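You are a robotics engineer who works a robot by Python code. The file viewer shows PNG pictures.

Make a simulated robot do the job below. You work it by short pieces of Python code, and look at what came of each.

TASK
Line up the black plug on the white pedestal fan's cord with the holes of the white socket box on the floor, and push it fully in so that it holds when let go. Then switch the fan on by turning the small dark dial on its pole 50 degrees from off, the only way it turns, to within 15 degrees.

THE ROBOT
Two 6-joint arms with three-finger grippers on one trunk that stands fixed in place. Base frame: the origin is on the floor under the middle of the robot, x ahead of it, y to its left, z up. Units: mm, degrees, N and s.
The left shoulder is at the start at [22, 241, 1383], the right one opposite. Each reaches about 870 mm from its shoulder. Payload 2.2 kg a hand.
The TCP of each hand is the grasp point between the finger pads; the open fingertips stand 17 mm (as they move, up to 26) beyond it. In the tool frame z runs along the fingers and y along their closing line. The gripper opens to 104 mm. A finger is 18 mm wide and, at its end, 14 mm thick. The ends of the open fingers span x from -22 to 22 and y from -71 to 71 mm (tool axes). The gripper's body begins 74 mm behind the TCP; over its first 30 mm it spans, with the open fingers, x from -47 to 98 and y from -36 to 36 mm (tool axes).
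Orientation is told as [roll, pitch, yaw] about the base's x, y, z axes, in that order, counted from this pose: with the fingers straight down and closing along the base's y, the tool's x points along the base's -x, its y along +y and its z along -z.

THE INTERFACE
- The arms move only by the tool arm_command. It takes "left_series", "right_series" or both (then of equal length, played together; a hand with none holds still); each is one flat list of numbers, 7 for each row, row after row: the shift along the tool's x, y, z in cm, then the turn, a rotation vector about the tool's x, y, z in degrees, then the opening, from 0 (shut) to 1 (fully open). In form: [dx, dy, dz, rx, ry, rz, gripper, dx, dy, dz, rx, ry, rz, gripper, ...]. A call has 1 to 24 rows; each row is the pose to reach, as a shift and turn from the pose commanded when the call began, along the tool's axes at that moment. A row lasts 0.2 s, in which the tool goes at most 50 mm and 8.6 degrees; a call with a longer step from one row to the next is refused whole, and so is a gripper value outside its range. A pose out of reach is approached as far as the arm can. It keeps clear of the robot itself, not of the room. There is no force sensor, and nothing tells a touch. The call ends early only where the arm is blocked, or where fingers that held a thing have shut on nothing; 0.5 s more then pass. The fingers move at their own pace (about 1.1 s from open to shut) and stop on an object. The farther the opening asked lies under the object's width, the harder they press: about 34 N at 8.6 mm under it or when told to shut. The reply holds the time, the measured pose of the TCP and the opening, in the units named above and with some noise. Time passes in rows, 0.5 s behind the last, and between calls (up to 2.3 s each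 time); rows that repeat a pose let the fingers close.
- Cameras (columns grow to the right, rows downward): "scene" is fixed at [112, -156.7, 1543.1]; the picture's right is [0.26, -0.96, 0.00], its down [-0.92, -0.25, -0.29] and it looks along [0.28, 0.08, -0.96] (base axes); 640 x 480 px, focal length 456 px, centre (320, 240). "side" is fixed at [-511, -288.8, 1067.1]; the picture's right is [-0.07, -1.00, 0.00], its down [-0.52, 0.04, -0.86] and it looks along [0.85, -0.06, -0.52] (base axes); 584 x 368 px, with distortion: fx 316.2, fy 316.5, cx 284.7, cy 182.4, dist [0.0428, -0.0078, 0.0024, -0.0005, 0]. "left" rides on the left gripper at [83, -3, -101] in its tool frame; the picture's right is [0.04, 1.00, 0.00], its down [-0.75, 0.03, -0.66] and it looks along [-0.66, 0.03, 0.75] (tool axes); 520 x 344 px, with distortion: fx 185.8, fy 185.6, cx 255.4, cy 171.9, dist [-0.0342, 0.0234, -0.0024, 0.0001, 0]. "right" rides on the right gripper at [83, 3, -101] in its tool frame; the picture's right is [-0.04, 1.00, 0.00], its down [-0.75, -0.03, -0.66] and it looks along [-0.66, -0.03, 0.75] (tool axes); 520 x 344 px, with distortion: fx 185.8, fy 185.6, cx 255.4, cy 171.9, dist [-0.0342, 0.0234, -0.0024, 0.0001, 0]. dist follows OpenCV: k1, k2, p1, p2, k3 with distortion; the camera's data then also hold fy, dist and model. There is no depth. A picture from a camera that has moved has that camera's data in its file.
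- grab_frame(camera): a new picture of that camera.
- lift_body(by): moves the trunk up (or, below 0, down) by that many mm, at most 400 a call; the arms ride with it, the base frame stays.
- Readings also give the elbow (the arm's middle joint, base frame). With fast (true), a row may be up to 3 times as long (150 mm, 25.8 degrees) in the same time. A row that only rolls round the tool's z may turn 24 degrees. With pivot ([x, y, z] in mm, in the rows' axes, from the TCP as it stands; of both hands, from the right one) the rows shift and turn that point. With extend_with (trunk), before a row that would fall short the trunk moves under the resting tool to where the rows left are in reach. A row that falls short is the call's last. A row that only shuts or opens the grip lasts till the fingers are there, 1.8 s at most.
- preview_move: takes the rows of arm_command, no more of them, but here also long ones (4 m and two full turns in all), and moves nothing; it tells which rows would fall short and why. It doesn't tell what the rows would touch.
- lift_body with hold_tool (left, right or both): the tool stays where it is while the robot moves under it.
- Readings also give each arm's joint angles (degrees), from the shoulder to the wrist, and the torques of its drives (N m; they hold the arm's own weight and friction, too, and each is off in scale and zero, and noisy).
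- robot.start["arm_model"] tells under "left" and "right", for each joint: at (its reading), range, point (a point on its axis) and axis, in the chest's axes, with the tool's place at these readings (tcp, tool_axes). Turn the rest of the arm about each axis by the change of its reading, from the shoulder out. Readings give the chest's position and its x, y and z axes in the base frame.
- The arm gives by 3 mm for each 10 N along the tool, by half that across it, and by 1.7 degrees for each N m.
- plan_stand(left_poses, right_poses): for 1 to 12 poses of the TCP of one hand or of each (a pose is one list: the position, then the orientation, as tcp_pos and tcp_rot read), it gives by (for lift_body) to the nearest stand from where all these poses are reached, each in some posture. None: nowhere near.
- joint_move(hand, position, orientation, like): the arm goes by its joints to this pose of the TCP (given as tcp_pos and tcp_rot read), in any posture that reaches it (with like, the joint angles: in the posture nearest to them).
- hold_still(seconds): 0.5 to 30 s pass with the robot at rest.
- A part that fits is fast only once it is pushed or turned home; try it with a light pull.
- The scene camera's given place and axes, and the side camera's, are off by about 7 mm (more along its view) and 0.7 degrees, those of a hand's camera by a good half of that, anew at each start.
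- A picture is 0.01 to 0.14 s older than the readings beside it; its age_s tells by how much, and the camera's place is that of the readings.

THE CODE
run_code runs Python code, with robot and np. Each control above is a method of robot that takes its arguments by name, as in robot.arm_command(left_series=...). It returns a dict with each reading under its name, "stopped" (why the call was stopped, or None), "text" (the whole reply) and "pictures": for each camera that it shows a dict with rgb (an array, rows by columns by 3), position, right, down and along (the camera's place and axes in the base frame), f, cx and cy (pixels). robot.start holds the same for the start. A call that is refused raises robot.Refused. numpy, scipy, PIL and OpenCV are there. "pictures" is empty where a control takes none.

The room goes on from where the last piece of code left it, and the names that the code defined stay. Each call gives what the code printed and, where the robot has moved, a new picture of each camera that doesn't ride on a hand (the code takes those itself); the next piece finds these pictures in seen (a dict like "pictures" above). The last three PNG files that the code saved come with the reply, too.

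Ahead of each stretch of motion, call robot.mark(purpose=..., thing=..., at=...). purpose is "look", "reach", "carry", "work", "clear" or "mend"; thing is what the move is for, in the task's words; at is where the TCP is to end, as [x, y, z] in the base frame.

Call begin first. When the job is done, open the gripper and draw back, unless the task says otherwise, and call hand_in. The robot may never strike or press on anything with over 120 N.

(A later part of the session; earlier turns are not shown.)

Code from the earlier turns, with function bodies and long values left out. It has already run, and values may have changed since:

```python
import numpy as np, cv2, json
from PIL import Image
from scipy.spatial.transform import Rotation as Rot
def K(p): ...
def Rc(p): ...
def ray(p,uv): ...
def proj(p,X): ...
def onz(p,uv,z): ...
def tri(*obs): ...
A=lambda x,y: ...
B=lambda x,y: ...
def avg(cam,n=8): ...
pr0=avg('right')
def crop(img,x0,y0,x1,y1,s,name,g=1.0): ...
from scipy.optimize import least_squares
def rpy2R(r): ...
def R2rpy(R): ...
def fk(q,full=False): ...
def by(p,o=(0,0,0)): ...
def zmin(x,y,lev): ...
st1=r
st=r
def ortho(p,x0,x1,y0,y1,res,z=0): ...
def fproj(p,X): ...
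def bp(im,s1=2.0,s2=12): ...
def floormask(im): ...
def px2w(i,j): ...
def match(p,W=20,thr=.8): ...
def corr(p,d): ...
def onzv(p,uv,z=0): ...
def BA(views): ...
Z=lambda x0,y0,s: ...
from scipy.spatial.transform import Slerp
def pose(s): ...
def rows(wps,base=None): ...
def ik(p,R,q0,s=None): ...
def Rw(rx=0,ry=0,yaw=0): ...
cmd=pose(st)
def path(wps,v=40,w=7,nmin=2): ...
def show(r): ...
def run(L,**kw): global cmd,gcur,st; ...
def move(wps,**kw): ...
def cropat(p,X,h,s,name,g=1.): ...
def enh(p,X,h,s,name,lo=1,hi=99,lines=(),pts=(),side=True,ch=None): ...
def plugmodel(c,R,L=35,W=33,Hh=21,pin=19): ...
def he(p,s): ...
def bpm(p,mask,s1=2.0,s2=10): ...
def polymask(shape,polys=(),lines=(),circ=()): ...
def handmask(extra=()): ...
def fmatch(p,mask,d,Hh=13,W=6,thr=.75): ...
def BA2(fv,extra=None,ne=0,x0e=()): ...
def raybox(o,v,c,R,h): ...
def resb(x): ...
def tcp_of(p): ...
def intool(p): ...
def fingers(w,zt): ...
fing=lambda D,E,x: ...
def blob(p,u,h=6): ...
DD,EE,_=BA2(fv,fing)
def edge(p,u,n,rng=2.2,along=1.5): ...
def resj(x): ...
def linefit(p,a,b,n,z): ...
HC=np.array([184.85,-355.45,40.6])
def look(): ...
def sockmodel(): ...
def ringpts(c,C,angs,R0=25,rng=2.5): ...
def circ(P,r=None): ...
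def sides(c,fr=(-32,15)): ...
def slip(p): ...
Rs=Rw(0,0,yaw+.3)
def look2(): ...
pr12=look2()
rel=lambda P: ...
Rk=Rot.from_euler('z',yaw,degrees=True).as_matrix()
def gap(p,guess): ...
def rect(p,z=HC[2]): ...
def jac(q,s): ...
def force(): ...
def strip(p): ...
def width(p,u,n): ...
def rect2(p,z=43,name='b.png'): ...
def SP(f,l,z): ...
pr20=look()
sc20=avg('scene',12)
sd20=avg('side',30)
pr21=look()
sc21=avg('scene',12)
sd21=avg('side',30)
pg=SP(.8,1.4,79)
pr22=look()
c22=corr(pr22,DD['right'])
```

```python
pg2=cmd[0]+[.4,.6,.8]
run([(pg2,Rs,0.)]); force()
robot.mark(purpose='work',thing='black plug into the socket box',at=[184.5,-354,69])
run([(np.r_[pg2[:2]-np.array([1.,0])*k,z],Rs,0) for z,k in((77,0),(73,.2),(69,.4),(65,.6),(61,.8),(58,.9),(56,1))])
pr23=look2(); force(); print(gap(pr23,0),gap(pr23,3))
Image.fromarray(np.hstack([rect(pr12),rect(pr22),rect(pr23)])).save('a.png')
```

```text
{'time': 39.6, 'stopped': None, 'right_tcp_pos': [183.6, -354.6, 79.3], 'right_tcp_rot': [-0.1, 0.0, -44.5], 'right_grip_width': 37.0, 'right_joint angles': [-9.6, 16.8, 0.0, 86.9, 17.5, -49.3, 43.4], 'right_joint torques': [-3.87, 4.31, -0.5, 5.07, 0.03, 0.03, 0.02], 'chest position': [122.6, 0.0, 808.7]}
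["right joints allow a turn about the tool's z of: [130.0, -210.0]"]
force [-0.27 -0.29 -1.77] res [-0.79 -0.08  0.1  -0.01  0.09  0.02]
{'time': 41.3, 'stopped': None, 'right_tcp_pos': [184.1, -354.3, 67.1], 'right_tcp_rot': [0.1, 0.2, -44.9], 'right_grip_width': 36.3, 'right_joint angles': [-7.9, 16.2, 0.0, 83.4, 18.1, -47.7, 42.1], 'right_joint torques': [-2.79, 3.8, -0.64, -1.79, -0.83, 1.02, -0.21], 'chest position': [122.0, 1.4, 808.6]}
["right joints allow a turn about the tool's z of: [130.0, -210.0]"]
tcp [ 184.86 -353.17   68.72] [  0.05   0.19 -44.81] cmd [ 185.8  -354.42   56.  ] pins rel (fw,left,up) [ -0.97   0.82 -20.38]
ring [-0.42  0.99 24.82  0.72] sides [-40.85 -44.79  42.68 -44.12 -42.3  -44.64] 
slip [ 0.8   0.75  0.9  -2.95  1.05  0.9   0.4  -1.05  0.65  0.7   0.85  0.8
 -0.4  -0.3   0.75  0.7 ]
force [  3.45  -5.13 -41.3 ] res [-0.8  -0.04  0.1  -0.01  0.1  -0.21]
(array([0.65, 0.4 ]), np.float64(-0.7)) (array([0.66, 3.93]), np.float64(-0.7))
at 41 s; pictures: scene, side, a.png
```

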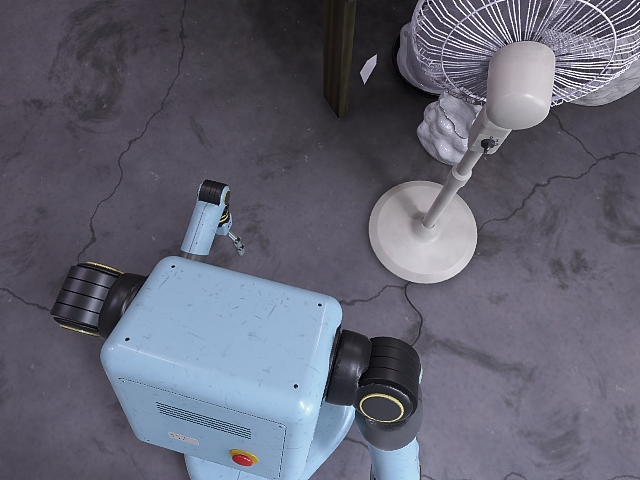

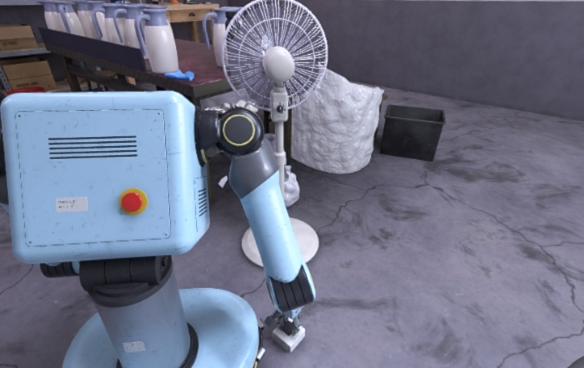

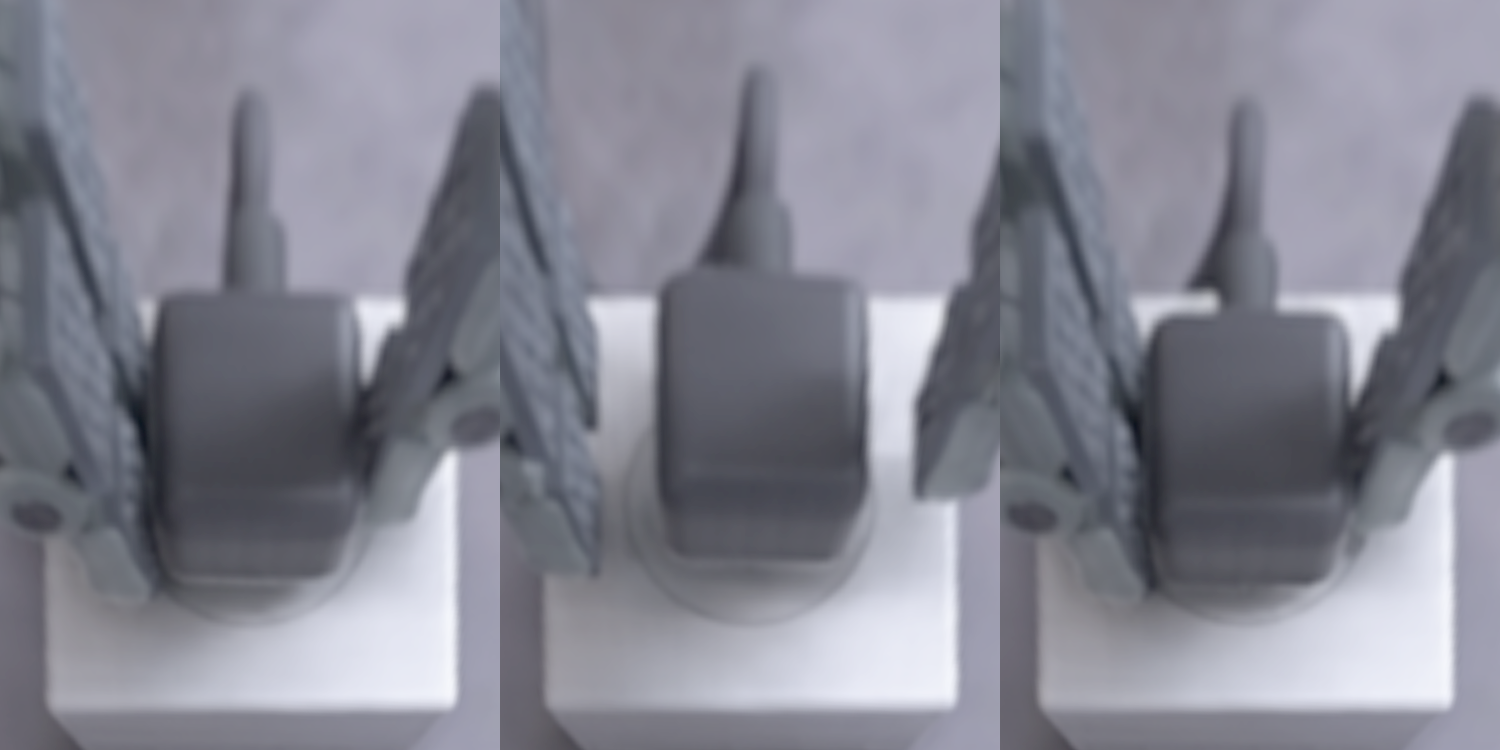

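```python
robot.mark(purpose='work',thing='black plug: light pull to check that it holds',at=[184.5,-354,69])
pa=cmd[0].copy(); pb=np.array([186.3,-354.0,71.5])
run([(pa+(pb-pa)*k,Rs,0) for k in(.35,.7,.9,1)])
pr24=look2(); force(); print(gap(pr24,0),gap(pr24,2))
Image.fromarray(np.hstack([rect(pr23),rect(pr24)])).save('a.png')
```

```text
{'time': 42.3, 'stopped': None, 'right_tcp_pos': [184.1, -354.2, 67.0], 'right_tcp_rot': [0.1, 0.1, -44.8], 'right_grip_width': 36.3, 'right_joint angles': [-8.1, 16.1, 0.0, 83.9, 17.7, -47.8, 42.4], 'right_joint torques': [-2.05, 5.03, -0.7, 8.05, -0.01, 0.37, -0.02], 'chest position': [124.2, -0.1, 808.0]}
["right joints allow a turn about the tool's z of: [130.0, -210.0]"]
tcp [ 184.86 -353.14   68.72] [  0.01   0.13 -44.75] cmd [ 186.3 -354.    71.5] pins rel (fw,left,up) [ -0.93   0.81 -20.38]
ring [-0.38  0.93 24.82  0.55] sides [-40.89 -44.82  42.68 -44.16 -42.31 -44.64] 
slip [ 0.8   0.9  -2.95 -2.95  1.25  0.95  0.4  -2.95  0.7   0.75  0.9   0.85
 -0.4  -0.3   0.7   0.8 ]
force [ 1.23 -0.28  9.07] res [-0.59 -0.44  0.17 -0.07  0.06 -0.02]
(array([0.71, 0.53]), np.float64(-0.71)) (array([0.69, 3.95]), np.float64(-0.71))
at 42 s; pictures: scene, side, a.png
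```

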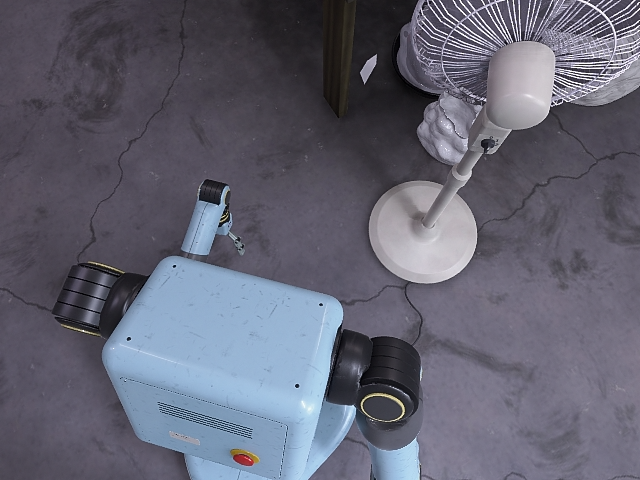

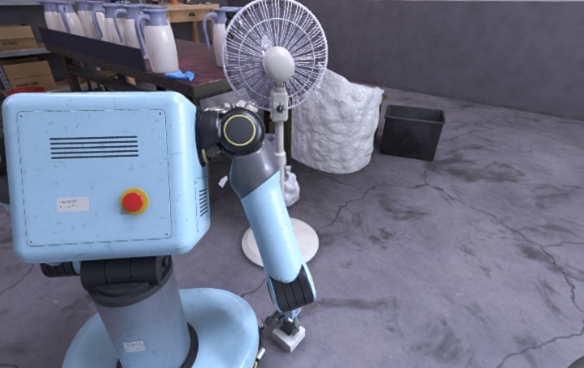

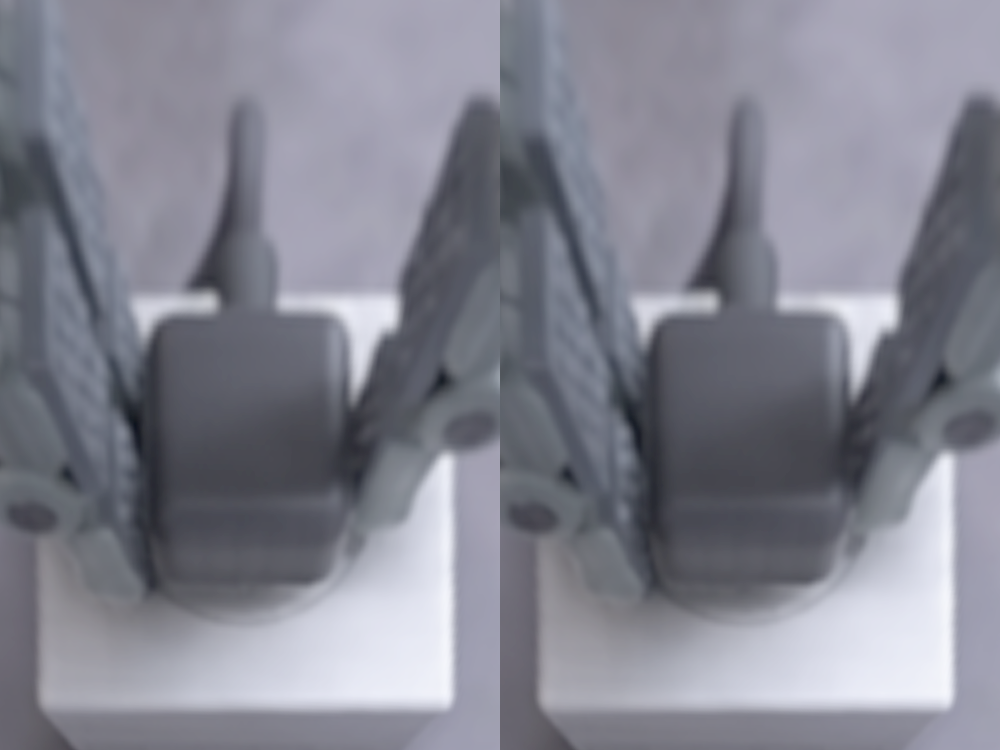

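```python
sc24=avg('scene',30); sd24=avg('side',30); cs24=corr(sc24,DD['scene']); cd24=corr(sd24,DD['side']); c0=corr(pr0,DD['right'])
D0=tri((cs24,(440+385/8-.5,100+350/8-.5)),(cd24,(255+350/14-.5,80+405/14-.5)),(c0,(304,190.5))); print(D0); D0=D0[0]
zA=enh(cs24,D0,26,18,'a.png',0,99); zB=enh(cd24,D0,20,22,'b.png',0,99); zC=enh(c0,D0,24,18,'c.png',0,99)
print(robot.plan_stand(right_poses=[[560,-360,690,0,-90,0],[620,-360,690,0,-90,0]])['text'])
```

```text
(array([ 648.8 , -356.23,  688.7 ]), [1.0, 0.5, 1.2])
a.png origin 462 117 scale 18
b.png origin 260 88 scale 22
c.png origin 280 166 scale 18
by: 100.0
at 42 s; pictures: scene, side, a.png, b.png, c.png
```

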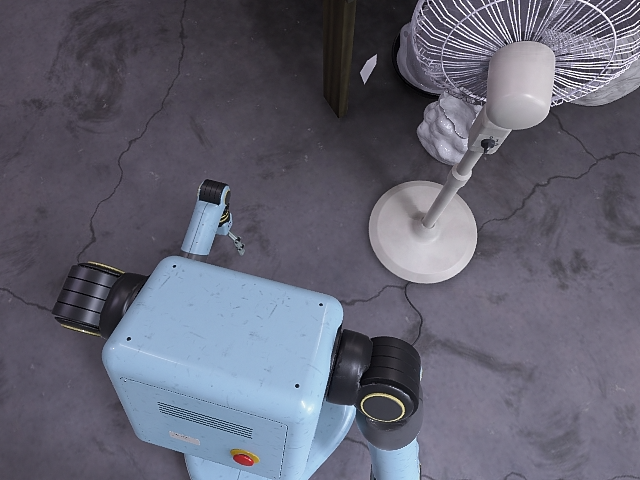

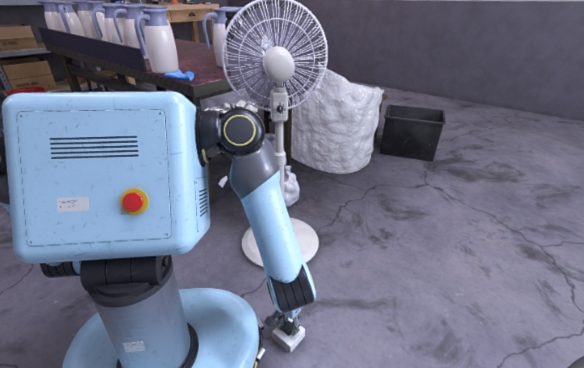

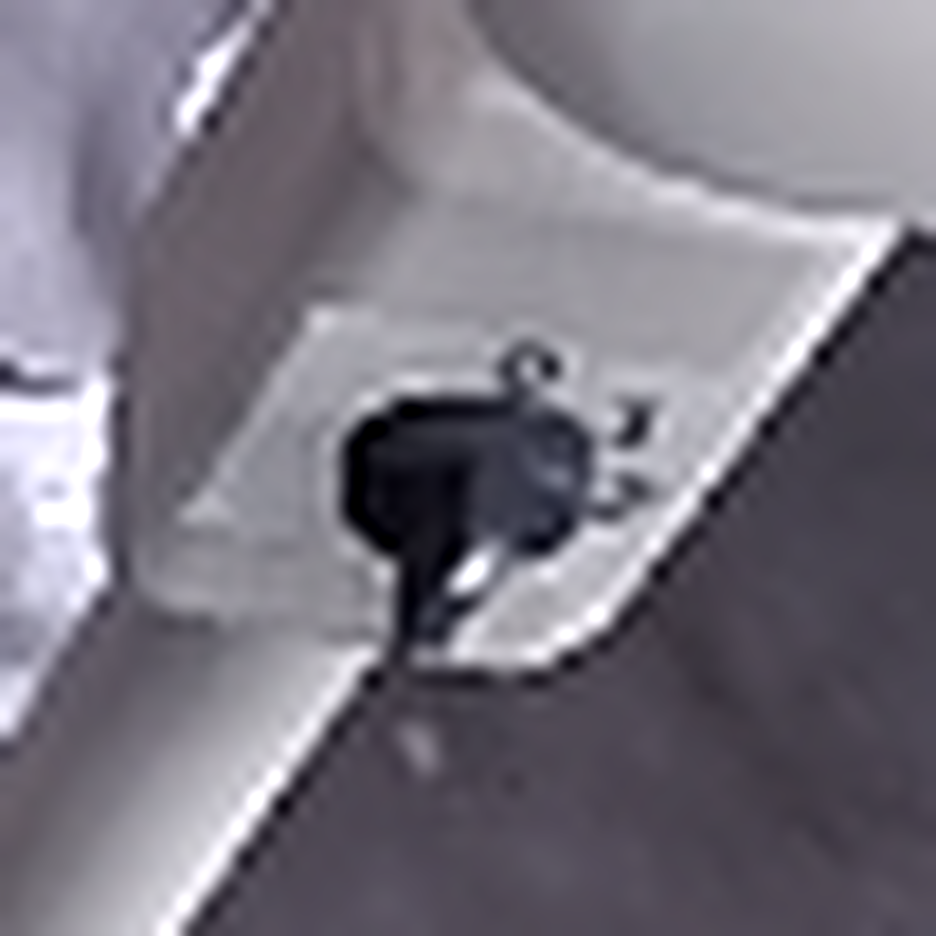

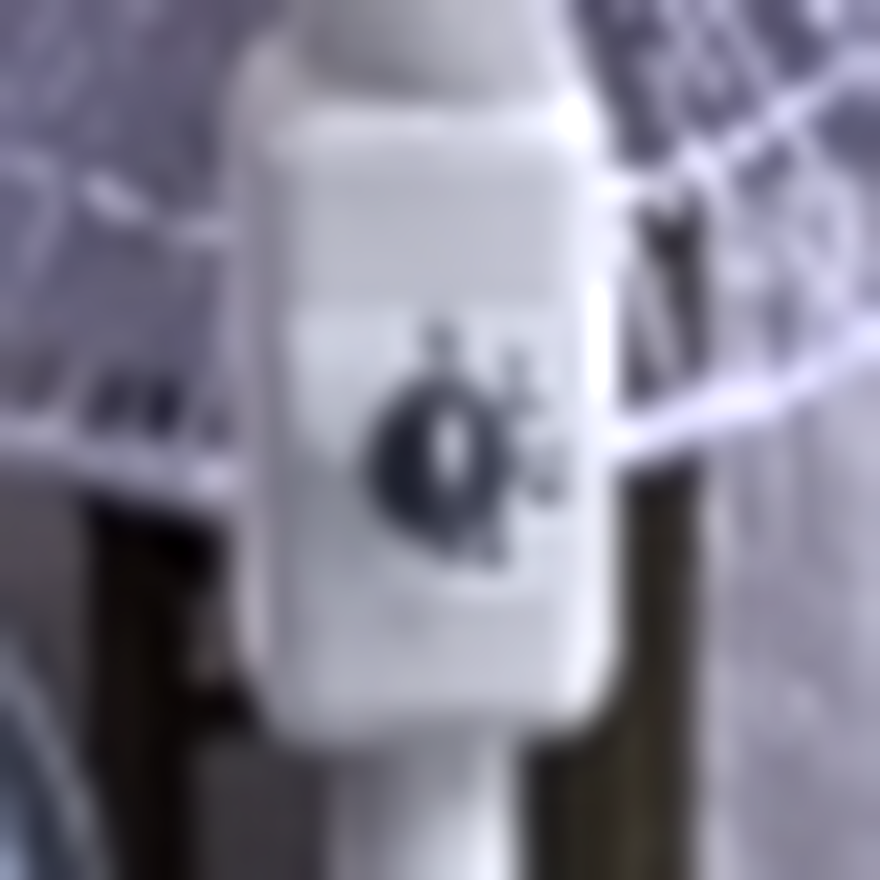

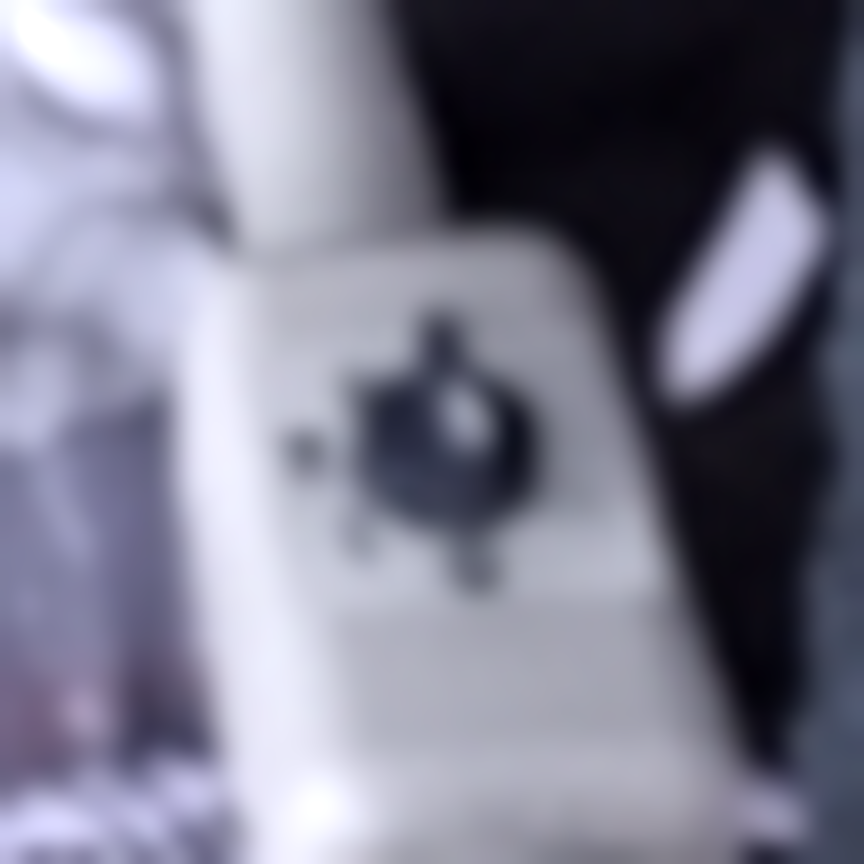

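```python
F={}
for n,a,b,c in[('0',(528,368),(440,345),(472,572)),('1',(635,420),(518,385),(357,530)),('2',(618,497),(542,480),(305,455)),('mark',(472,570),(452,445),(465,412)),('ridge bot',(422,640),(455,550),(440,325)),('plate tl',(312,310),(290,305),(672,595))]:
    F[n]=tri((cs24,zA(*a)),(cd24,zB(*b)),(c0,zC(*c))); print(n,F[n])
for a,b,z in[((312,310),(745,372),716),((420,205),(850,262),748),((230,618),(520,665),635)]:
    d=onz(cs24,zA(*a),z)-onz(cs24,zA(*b),z); print(d,np.degrees(np.arctan2(d[1],d[0]))-90)
print('motor rear',onz(cs24,(517,130),850),'grille',onz(cs24,(412,30),860),onz(cs24,(640,75),860))
def chest(by):
    return {0:st,175:st1}[by]
for b in(0,175):
    for x in(520,560,625):
        for roll in(0,50):
            R=Rot.from_euler('z',-7,degrees=True).as_matrix()@Rot.from_euler('x',roll,degrees=True).as_matrix()@rpy2R([0,-90,0])
            print(b,x,roll,ik(np.array([x,-356+(649-x)*.12,689]),R,[0,30,0,120,0,0,0],chest(b)))
```

```text
0 (array([ 652.49, -355.73,  707.86]), [1.2, 0.4, 1.3])
1 (array([ 653.5 , -369.79,  699.94]), [0.5, 0.4, 0.7])
2 (array([ 654.74, -374.11,  683.1 ]), [1.1, 0.5, 1.3])
mark (array([ 632.96, -356.68,  696.5 ]), [1.3, 0.3, 1.0])
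ridge bot (array([ 633.81, -356.94,  678.32]), [1.1, 0.4, 1.0])
plate tl (array([ 648.76, -330.21,  716.01]), [1.9, 0.5, 1.6])
[-4.54 47.29  0.  ] 5.483687255318131
[-4.85 45.19  0.  ] 6.123265046541988
[-2.67 34.58  0.  ] 4.415564191671066
motor rear [ 583.37 -359.27  850.  ] grille [ 727.57 -149.33  860.  ] [ 734.61 -543.03  860.  ]
0 520 0 (array([ -2.25,  82.65,   0.  , 153.2 , -33.15, -70.4 ,  97.95]), 0.0)
0 520 50 (array([ -2.21,  82.55,   0.  , 153.2 , -33.13, -70.35, 147.85]), 0.0)
0 560 0 (array([ 13.41,  55.93,   0.  , 146.86, -19.65, -55.99,  67.77]), 0.0)
0 560 50 (array([ 13.41,  55.91,   0.  , 146.86, -19.64, -55.99, 117.75]), 0.0)
0 625 0 (array([ 27.82,  38.62,   0.  , 135.64,  -7.49, -49.92,  43.67]), 0.0)
0 625 50 (array([ 27.82,  38.61,   0.  , 135.64,  -7.49, -49.92,  93.66]), 0.0)
175 520 0 (array([ -7.11,  21.27,   0.  , 121.66, -44.99, -20.05,  63.64]), 0.0)
175 520 50 (array([ -7.11,  21.26,   0.  , 121.66, -44.98, -20.05, 113.64]), 0.0)
175 560 0 (array([  0.15,  19.78,   0.  , 116.01, -36.64, -19.  ,  54.71]), 0.0)
175 560 50 (array([  0.15,  19.77,   0.  , 116.01, -36.63, -18.99, 104.7 ]), 0.0)
175 625 0 (array([ 11.52,  17.35,   0.  , 105.31, -26.3 , -16.84,  42.82]), 0.0)
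175 625 50 (array([ 11.52,  17.35,   0.  , 105.31, -26.3 , -16.84,  92.82]), 0.0)
at 42 s; pictures: none, as the robot has not moved
```

```python
pn=np.r_[cmd[0][:2],68.8]; up=np.array([215,-385,150.])
robot.mark(purpose='clear',thing='black plug',at=[float(v) for v in up])
run([(pn,Rs,0),(pn,Rs,.58),(pn+[0,0,12],Rs,.58),(pn+[2,-2,36],Rs,.58),(pn+[14,-15,64],Rw(0,0,-41),.58),(up,Rw(0,0,-36),.58)])
pr25=look(); c25=corr(pr25,DD['right'])
enh(c25,HC+[0,0,10],50,9,'a.png',0,100,lines=sockmodel()[:2]+plugmodel(HC+[0,0,23],Rk,39,35,23,0),side=False); print(gap(pr25,0))
if st['stopped'] is None:
    robot.mark(purpose='reach',thing='small dark dial',at=[560,-363,687])
    st=robot.lift_body(by=175); print(st['text']); pr26=avg('right',8); cmd=((pose(st)[0]+tcp_of(pr26)[0])/2,pose(st)[1])
```

```text
{'time': 44.3, 'stopped': None, 'right_tcp_pos': [215.2, -384.3, 151.8], 'right_tcp_rot': [-0.1, -0.1, -36.0], 'right_grip_width': 60.8, 'right_joint angles': [-13.9, 27.5, 0.0, 101.9, 23.6, -58.5, 42.3], 'right_joint torques': [-2.54, 5.67, -0.79, 5.71, -0.08, 0.02, 0.03], 'chest position': [123.9, 0.3, 808.3]}
["right joints allow a turn about the tool's z of: [130.0, -210.0]"]
tcp [ 215.76 -383.47  151.5 ] [ -0.03  -0.07 -36.01] cmd [ 215. -385.  150.] pins rel (fw,left,up) [42.65  1.21 62.4 ]
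a.png origin 210 18 scale 9
(array([2.63, 2.83]), np.float64(-0.46))
time: 47.0
left_tcp_pos: [401.8, 240.5, 416.5]
left_tcp_rot: [0.0, 22.7, 0.0]
left_grip_width: 104.1
left_joint angles: [23.0, 0.0, 0.0, 80.4, 0.0, -112.3, 0.0]
left_joint torques: [17.29, 1.03, 0.64, 4.63, -0.23, -0.7, -0.06]
left_elbow: [165.5, 242.2, 645.1]
right_tcp_pos: [213.0, -384.3, 324.1]
right_tcp_rot: [-0.2, 0.1, -36.0]
right_grip_width: 60.8
right_joint angles: [-18.6, 25.4, 0.0, 97.1, 23.6, -64.2, 39.4]
right_joint torques: [-0.64, 7.26, -0.27, 6.11, 0.08, -0.09, 0.06]
right_elbow: [-58.5, -386.3, 700.6]
trunk travel left (down, up): [-175.0, 567.0]
chest position: [61.7, 0.1, 983.7]
chest axes: [[0.9712, 0.0, -0.2382], [0.0, 1.0, 0.0001], [0.2382, -0.0001, 0.9712]]
at 47 s; pictures: scene, side, a.png
```

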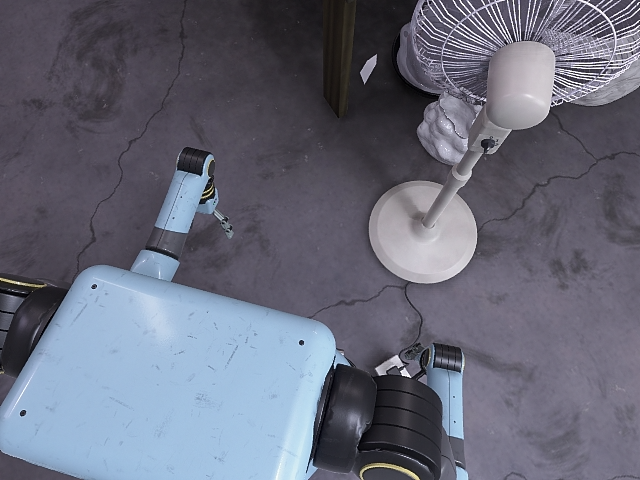

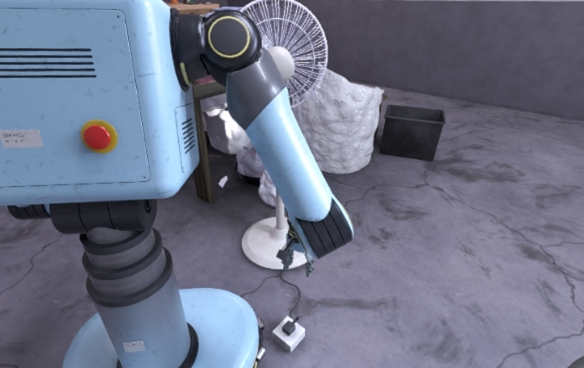

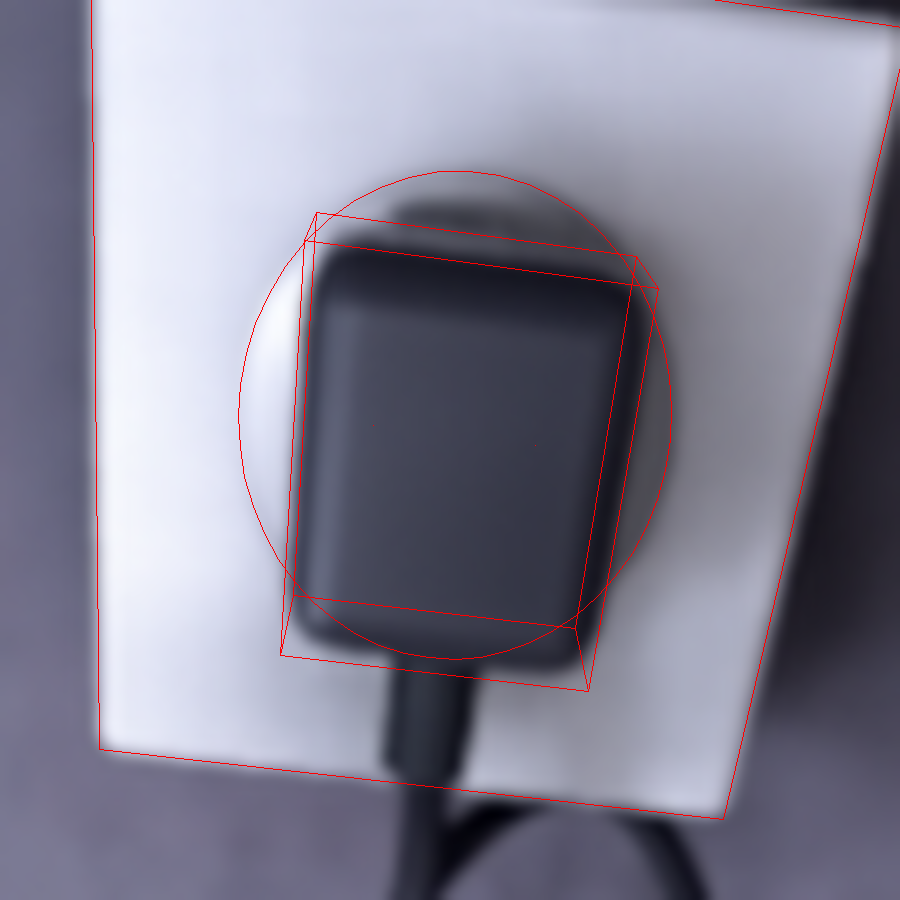

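```python
dy=4.5; ax=np.array([np.cos(np.radians(dy)),np.sin(np.radians(dy)),0]); DC=np.array([652,-355.6,687.5])
Rd=Rot.from_euler('z',dy,degrees=True).as_matrix()@rpy2R([0,-90,0]); print(Rd)
pre=DC-80*ax
sl=Slerp([0,1],Rot.from_matrix(np.array([cmd[1],Rd])))
L=path([(pre-50*ax+[0,0,-22],sl(.92).as_matrix(),.4),(pre,Rd,.36)],v=38,w=7.5); print(len(L))
q=st['right_joint angles']
for p,R,g in L[::3]+L[-1:]:
    q,e=ik(p,R,q); print(p,q,e)
pv=robot.preview_move(right_series=rows(L,cmd))['text']; print(pv); assert pv.startswith('every')
robot.mark(purpose='reach',thing='small dark dial',at=[float(v) for v in pre])
run(L); pr27=avg('right',30); print(tcp_of(pr27))
Image.fromarray(pr27['rgb']).resize((1040,688),Image.BICUBIC).save('a.png')
c27=corr(pr27,DD['right']); z27=enh(c27,DC,36,13,'b.png',0,100,pts=[F[k][0] for k in F]+[DC],side=False)
```

```text
[[-0.   -0.08  1.  ]
 [-0.    1.    0.08]
 [-1.    0.   -0.  ]]
15
[ 222.37 -384.37  342.92] [-20.55  26.76   0.   101.4   22.6  -63.05  41.05] 0.0
[ 282.1  -381.62  446.38] [-29.32  36.63   0.   120.91  12.56 -53.88  52.93] 0.0
[ 354.01 -377.3   533.42] [-30.34  44.04   0.   129.06  -2.94 -44.78  64.04] 0.0
[ 434.99 -371.88  605.79] [-23.06  43.9    0.   127.95 -16.84 -33.85  67.25] 0.0
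[ 521.93 -365.83  665.22] [ -8.97  36.87   0.   118.13 -28.68 -16.16  65.55] 0.0
[ 572.25 -361.88  687.5 ] [  0.9   31.77   0.   110.42 -22.12  -7.66  52.88] 0.0
every row is in reach
{'time': 50.5, 'stopped': None, 'right_tcp_pos': [569.6, -362.6, 689.0], 'right_tcp_rot': [138.4, -89.8, -134.0], 'right_grip_width': 38.4, 'right_joint angles': [0.4, 32.0, 0.0, 111.1, -25.3, -8.1, 56.3], 'right_joint torques': [7.16, 8.9, -0.66, 8.62, -0.15, 0.94, 0.08], 'chest position': [61.8, 0.1, 983.7]}
["right joints allow a turn about the tool's z of: [120.0, -230.0]"]
(array([ 570.13, -360.93,  689.24]), array([[ 0.  , -0.08,  1.  ],
       [ 0.  ,  1.  ,  0.08],
       [-1.  ,  0.  ,  0.  ]]))
b.png origin 220 78 scale 13
at 51 s; pictures: scene, side, a.png, b.png
```

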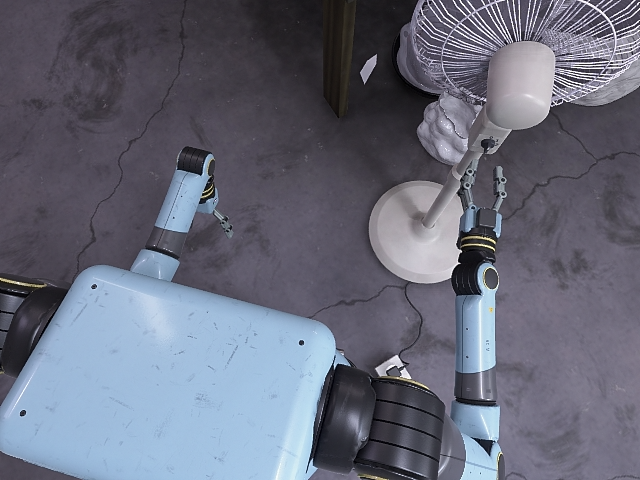

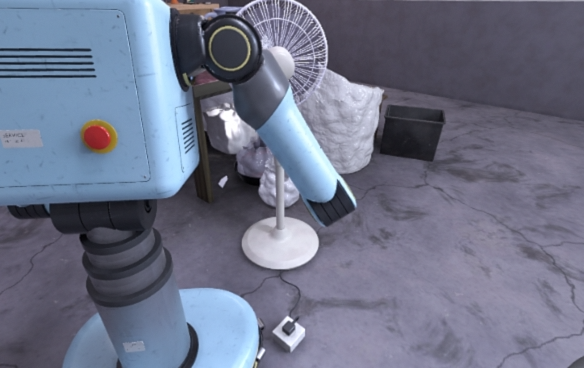

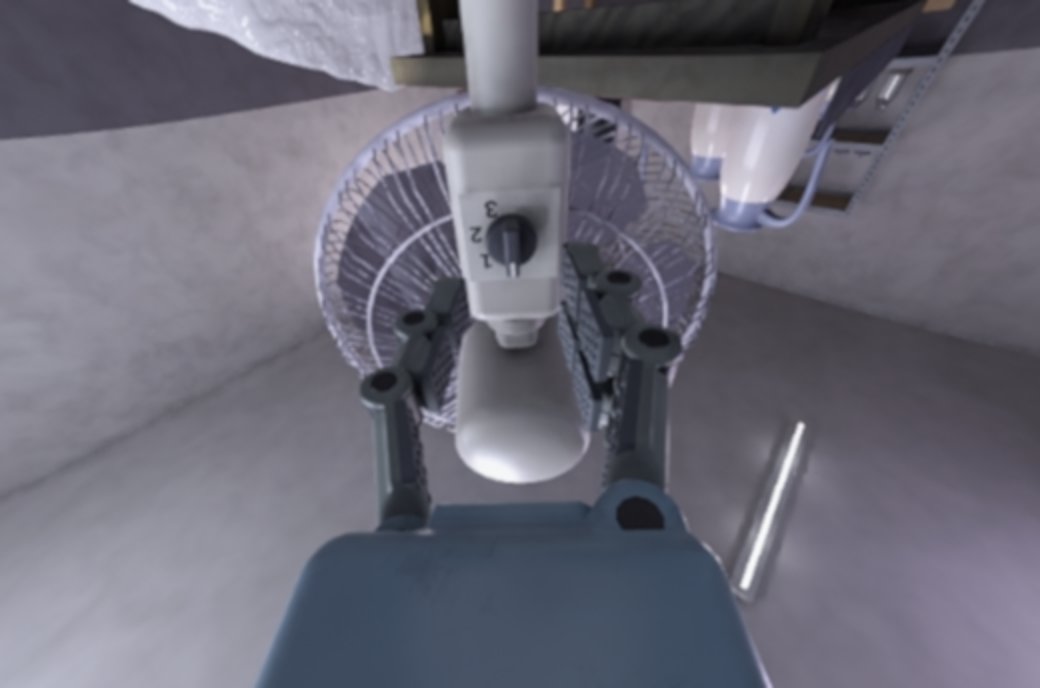

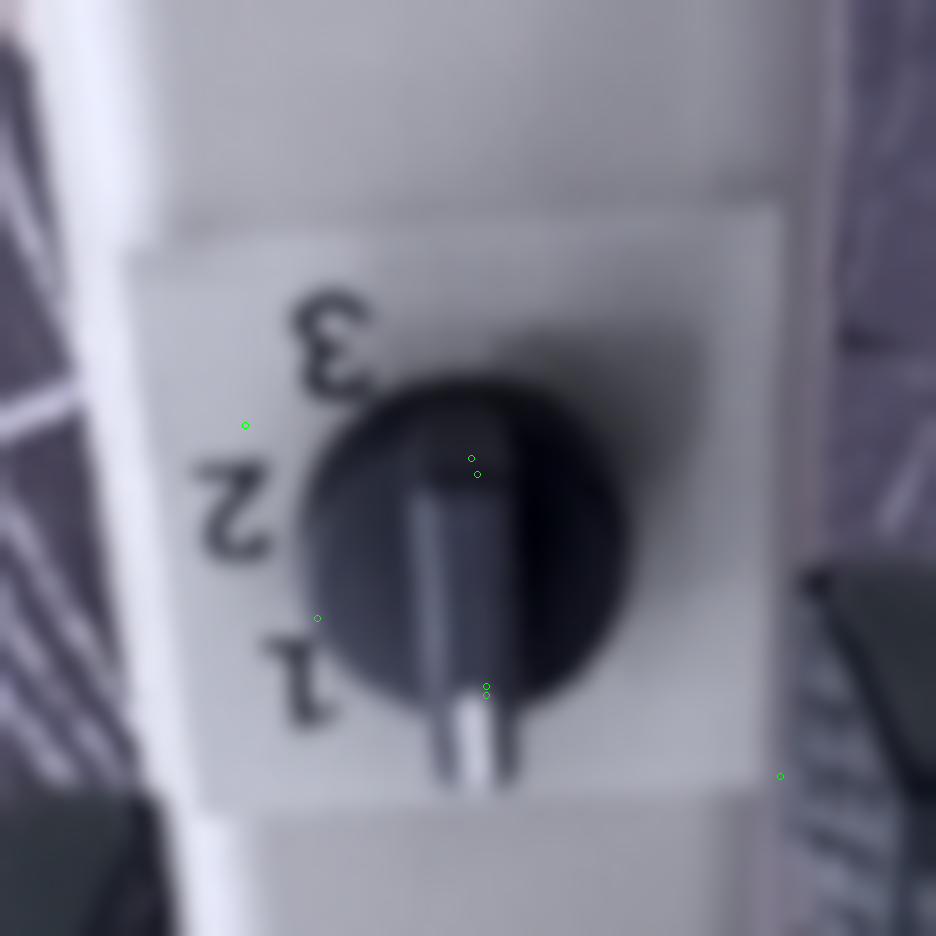

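```python
def triw(obs):
    s=least_squares(lambda X:np.concatenate([(fproj(p,X)[0]-u)/sg for p,u,sg in obs]),DC); return s.x,s.fun.round(1)
G={}
for n,a,b,c,d in[('1',(635,420),(518,385),(357,530),(305,685)),('2',(618,497),(542,480),(305,455),(235,512)),('mark',(472,570),(452,445),(465,412),(475,742)),('ridge bot',(422,640),(455,550),(440,325),(462,490)),('plate tl',(312,310),(290,305),(672,595),(765,790)),('disc',(468,478),(437,462),(448,448),(466,548))]:
    G[n]=triw([(cs24,zA(*a),1),(cd24,zB(*b),.8),(c0,zC(*c),.5),(c27,z27(*d),.7)]); print(n,G[n])
def onplane(p,u,P,n=ax):
    o,v=ray(p,u); return o+v*((P-o)@n)/(v@n)
Pp=(G['1'][0]+G['2'][0]+G['plate tl'][0])/3
pc_=np.array([onplane(c27,z27(*t),Pp) for t in[(125,245),(782,205),(765,790),(195,818)]]); print(pc_,pc_.mean(0))
nn=np.array([onplane(c27,z27(*t),Pp) for t in[(305,685),(235,512),(335,345)]]); print(nn)
Pr=(G['mark'][0]+G['ridge bot'][0])/2
rc=np.array([onplane(c27,z27(*t),Pr) for t in[(410,490),(515,487),(520,788),(435,790)]]); print(rc,rc.mean(0))
dc=np.array([onplane(c27,z27(*t),G['disc'][0]) for t in[(298,550),(632,545),(465,375),(470,722)]]); print(dc)
```

```text
1 (array([ 649.57, -370.96,  703.74]), array([ 1.2,  0.7,  0.6, -0.8,  0.4, -0. ,  0.4, -0.3]))
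2 (array([ 650.18, -375.29,  688.1 ]), array([ 1.5,  0.4,  0.7, -1.1,  0.7, -0.3,  0.3, -0.4]))
mark (array([ 630.26, -357.72,  699.58]), array([ 1.4,  0.2,  0.3, -0.7,  0.5, -0.3,  0.3, -0.3]))
ridge bot (array([ 632.61, -357.64,  680.08]), array([ 1. , -0.1,  0.1, -0.4,  0.1, -0.4,  0.3, -0.1]))
plate tl (array([ 648.45, -331.17,  717.06]), array([ 1.5, -0.6,  0.1, -0.3,  0. , -0.6,  0.6, -0.1]))
disc (array([ 646.55, -356.78,  691.15]), array([ 1. ,  0.2,  0.6, -0.6,  0.1, -0.2,  0.4, -0.2]))
[[ 651.16 -381.54  666.93]
 [ 647.28 -332.17  666.2 ]
 [ 647.25 -331.84  716.38]
 [ 651.22 -382.26  717.11]] [ 649.23 -356.95  691.66]
[[ 650.36 -371.3   704.42]
 [ 650.69 -375.56  688.59]
 [ 649.96 -366.32  675.28]]
[[ 631.75 -361.68  679.47]
 [ 631.15 -354.03  679.57]
 [ 631.19 -354.5   704.73]
 [ 631.72 -361.26  704.63]] [ 631.45 -357.87  692.1 ]
[[ 647.65 -370.68  690.87]
 [ 645.53 -343.75  691.6 ]
 [ 646.53 -356.52  677.06]
 [ 646.61 -357.53  707.1 ]]
at 51 s; pictures: none, as the robot has not moved
```

```python
dy=4.1; ax=np.array([np.cos(np.radians(dy)),np.sin(np.radians(dy)),0]); DC=np.array([649.2,-356.8,691.8]); sy=np.array([-ax[1],ax[0],0])
Rd=Rot.from_euler('z',dy,degrees=True).as_matrix()@rpy2R([0,-90,0])
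Tg=DC-34*ax
robot.mark(purpose='reach',thing='small dark dial',at=[float(v) for v in Tg])
move([(Tg+[.5,0,-1],Rd,.27)],v=15); pr28=avg('right',30); t=(tcp_of(pr28)[0]+pose(st)[0])/2; print(t,Tg,tcp_of(pr28)[0])
def dialmodel(ang=0,C=None):
    C=DC if C is None else C; R=Rot.from_rotvec(ax*np.radians(ang)).as_matrix(); u=R@[0,0,1.]; v=R@sy
    rid=lambda d:[C-d*ax+a*12.5*u+b*3.65*v for a,b in[(1,1),(1,-1),(-1,-1),(-1,1),(1,1)]]
    return [rid(17.8),[C+a*25*np.array([0,0,1])+b*25*sy for a,b in[(1,1),(1,-1),(-1,-1),(-1,1),(1,1)]],[C-ax+13.5*(np.cos(a)*u+np.sin(a)*v) for a in np.linspace(0,6.29,50)]]
c28=corr(pr28,DD['right']); z28=enh(c28,DC-10*ax,44,11,'a.png',0,100,lines=dialmodel(),side=False)
sc28=avg('scene',20); enh(corr(sc28,DD['scene']),DC-15*ax,30,15,'b.png',0,99)
```

```text
{'time': 52.0, 'stopped': None, 'right_tcp_pos': [615.1, -359.5, 690.5], 'right_tcp_rot': [132.7, -89.7, -128.3], 'right_grip_width': 26.7, 'right_joint angles': [8.9, 27.4, 0.0, 104.7, 10.4, -8.3, 17.2], 'right_joint torques': [9.46, 8.51, -0.55, 8.92, -0.13, 1.73, 0.12], 'chest position': [61.9, 0.1, 983.7]}
["right joints allow a turn about the tool's z of: [150.0, -190.0]"]
[ 614.54 -359.75  690.59] [ 615.29 -359.23  691.8 ] [ 613.98 -360.    690.69]
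a.png origin 214 101 scale 11
b.png origin 458 119 scale 15
at 52 s; pictures: scene, side, a.png, b.png
```

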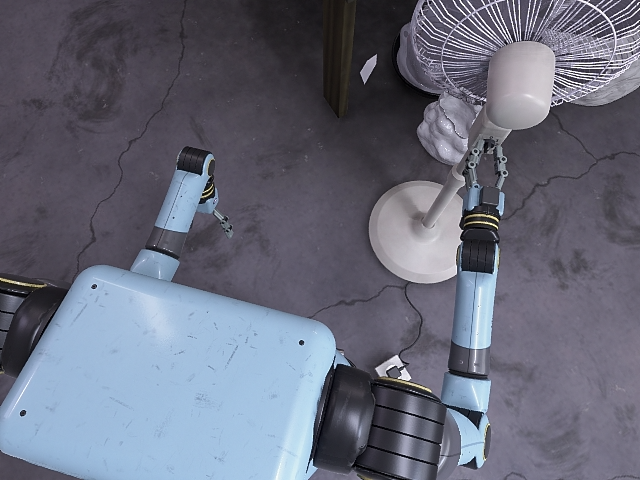

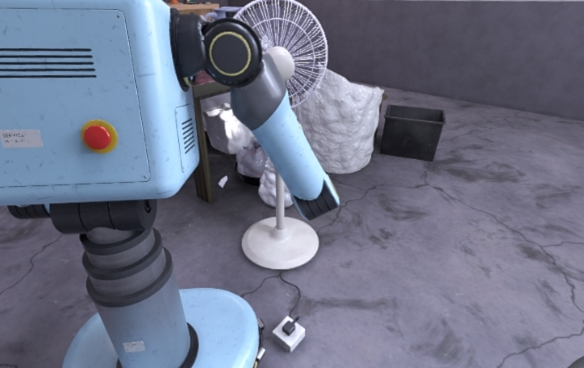

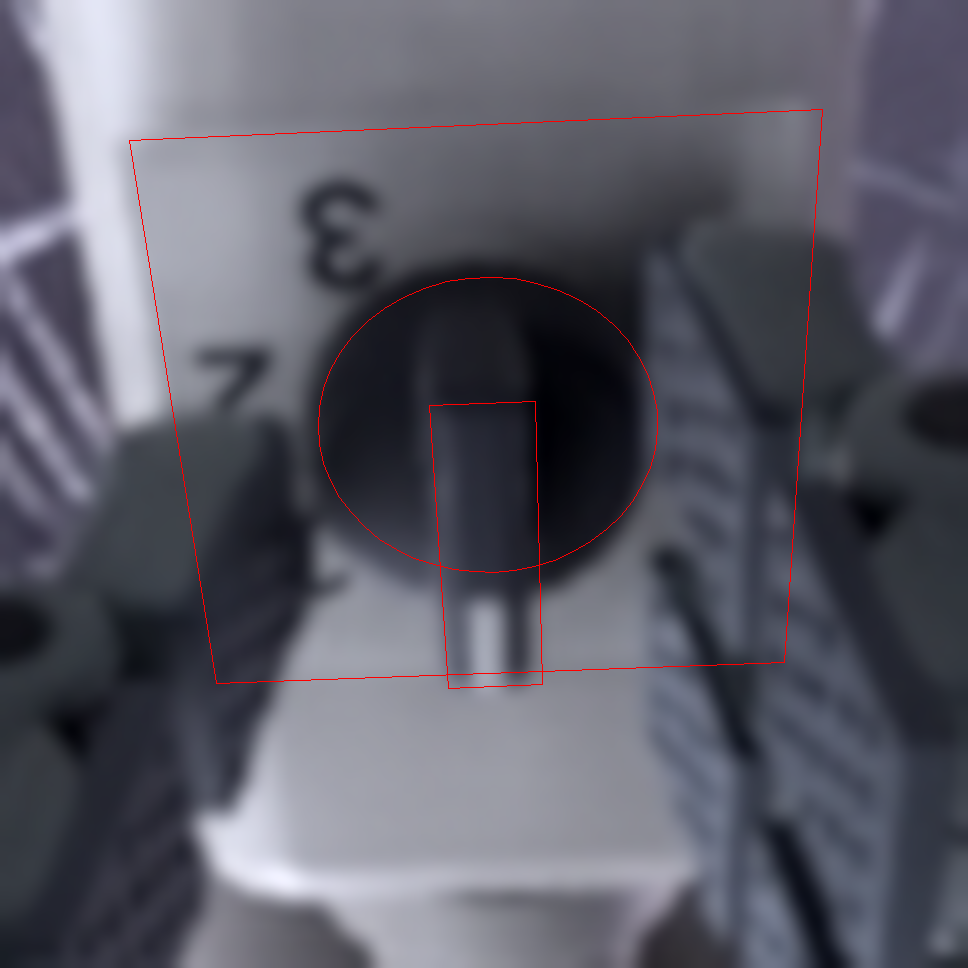

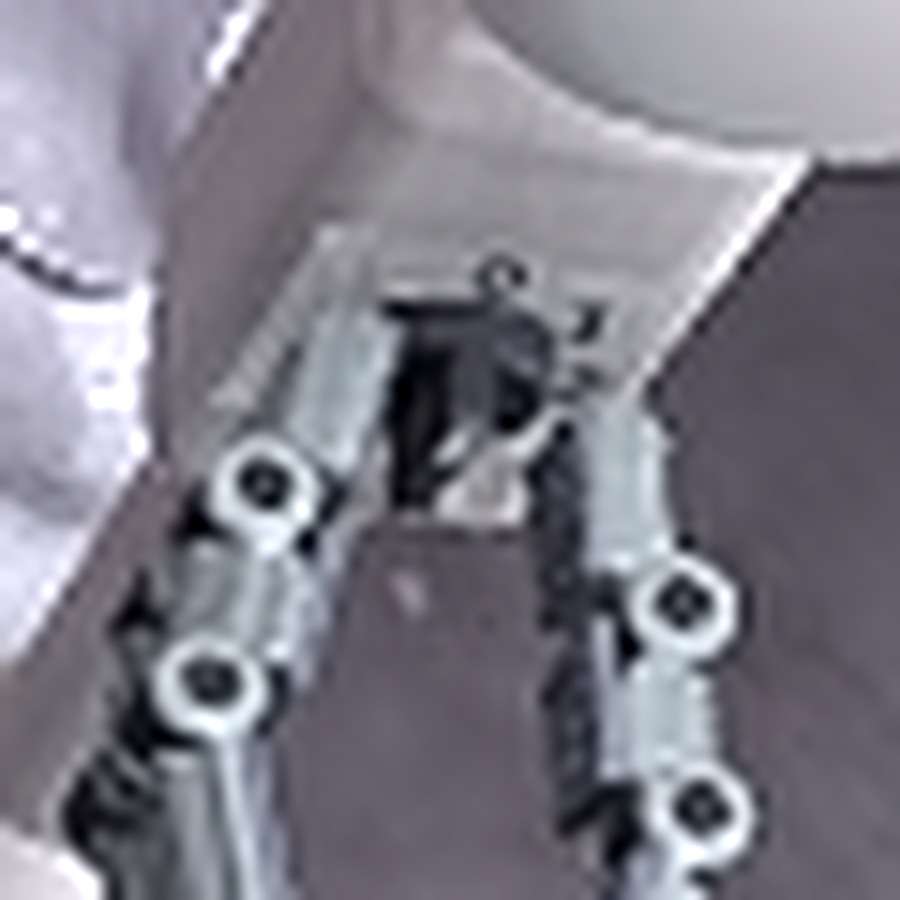

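```python
pd_=cmd[0]+[.7,0,1.0]
run([(pd_,Rd,0.)]); pr29=avg('right',30); print(tcp_of(pr29)[0])
c29=corr(pr29,DD['right']); z29=enh(c29,DC-10*ax,44,11,'a.png',0,100,lines=dialmodel(),side=False)
```

```text
{'time': 52.6, 'stopped': None, 'right_tcp_pos': [616.0, -359.2, 692.1], 'right_tcp_rot': [127.5, -89.6, -123.2], 'right_grip_width': 8.0, 'right_joint angles': [9.1, 27.3, 0.0, 104.5, 11.5, -8.4, 16.1], 'right_joint torques': [11.07, 8.27, -0.44, 8.56, -0.06, 1.67, 0.01], 'chest position': [61.7, 0.2, 983.7]}
["right joints allow a turn about the tool's z of: [150.0, -190.0]"]
[ 615.76 -359.75  691.51]
a.png origin 214 102 scale 11
at 53 s; pictures: scene, side, a.png
```

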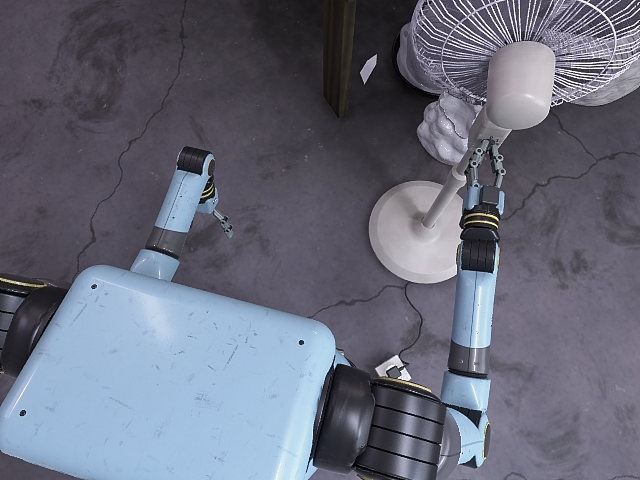

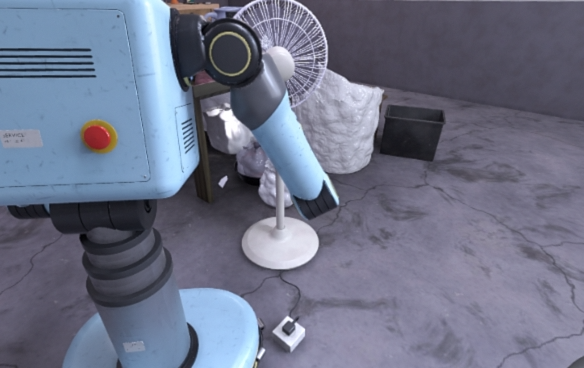

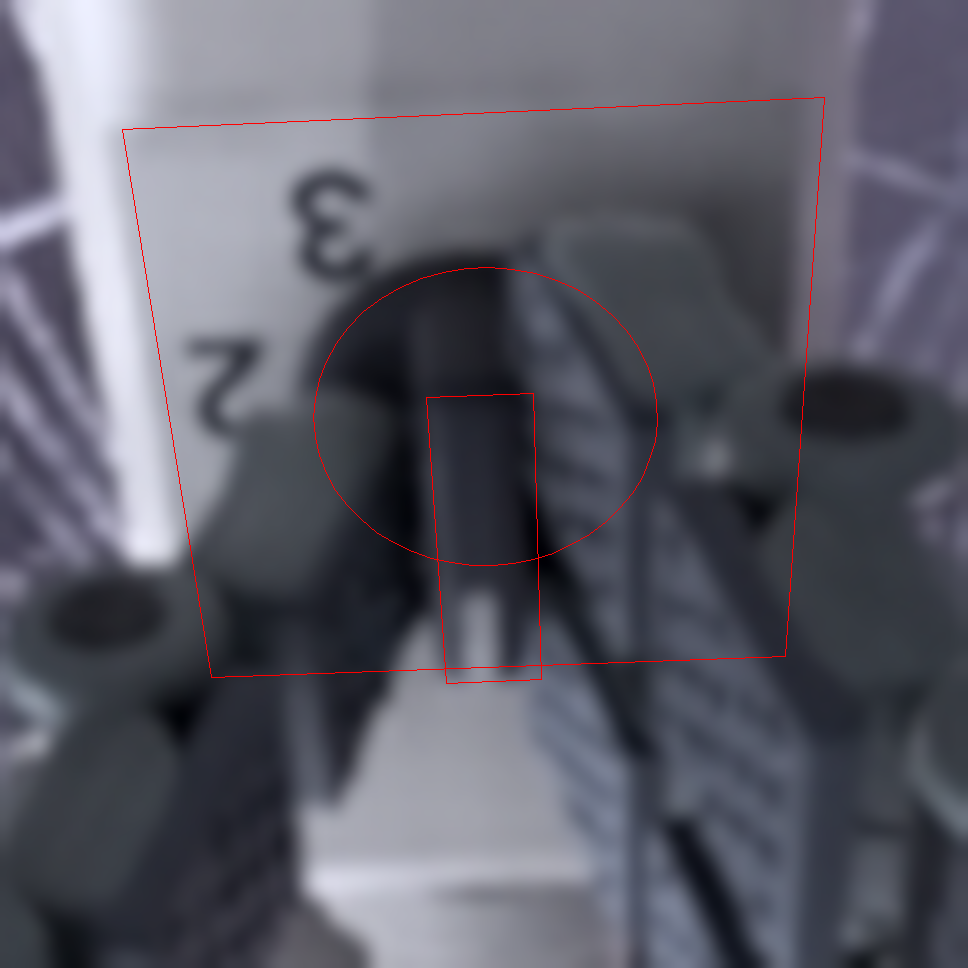

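```python
robot.mark(purpose='work',thing='small dark dial',at=[float(v) for v in Tg])
RT=lambda a:Rot.from_rotvec(ax*np.radians(a)).as_matrix()@Rd
L=[(pd_,RT(a),0.) for a in(4,12,21,30,39,47,51)]
pv=robot.preview_move(right_series=rows(L,cmd))['text']; print(pv); assert pv.startswith('every')
run(L); pr30=avg('right',30); t,R=tcp_of(pr30); print(t,np.degrees(Rot.from_matrix(Rd.T@R).as_rotvec()))
c30=corr(pr30,DD['right']); z30=enh(c30,DC-10*ax,44,11,'a.png',0,100,lines=dialmodel(50),side=False)
Image.fromarray(pr30['rgb']).resize((1040,688),Image.BICUBIC).save('b.png')
```

```text
every row is in reach
{'time': 54.3, 'stopped': None, 'right_tcp_pos': [615.7, -361.9, 691.8], 'right_tcp_rot': [89.8, -38.8, -85.9], 'right_grip_width': 8.0, 'right_joint angles': [9.1, 27.3, 0.0, 104.9, 8.4, -9.1, 70.2], 'right_joint torques': [13.71, 9.86, -0.58, 11.75, -0.03, 3.17, 0.0], 'chest position': [63.1, -0.4, 982.2]}
["right joints allow a turn about the tool's z of: [100.0, -240.0]"]
[ 616.23 -361.    691.58] [ 0.32  0.1  51.31]
a.png origin 215 100 scale 11
at 55 s; pictures: scene, side, a.png, b.png
```

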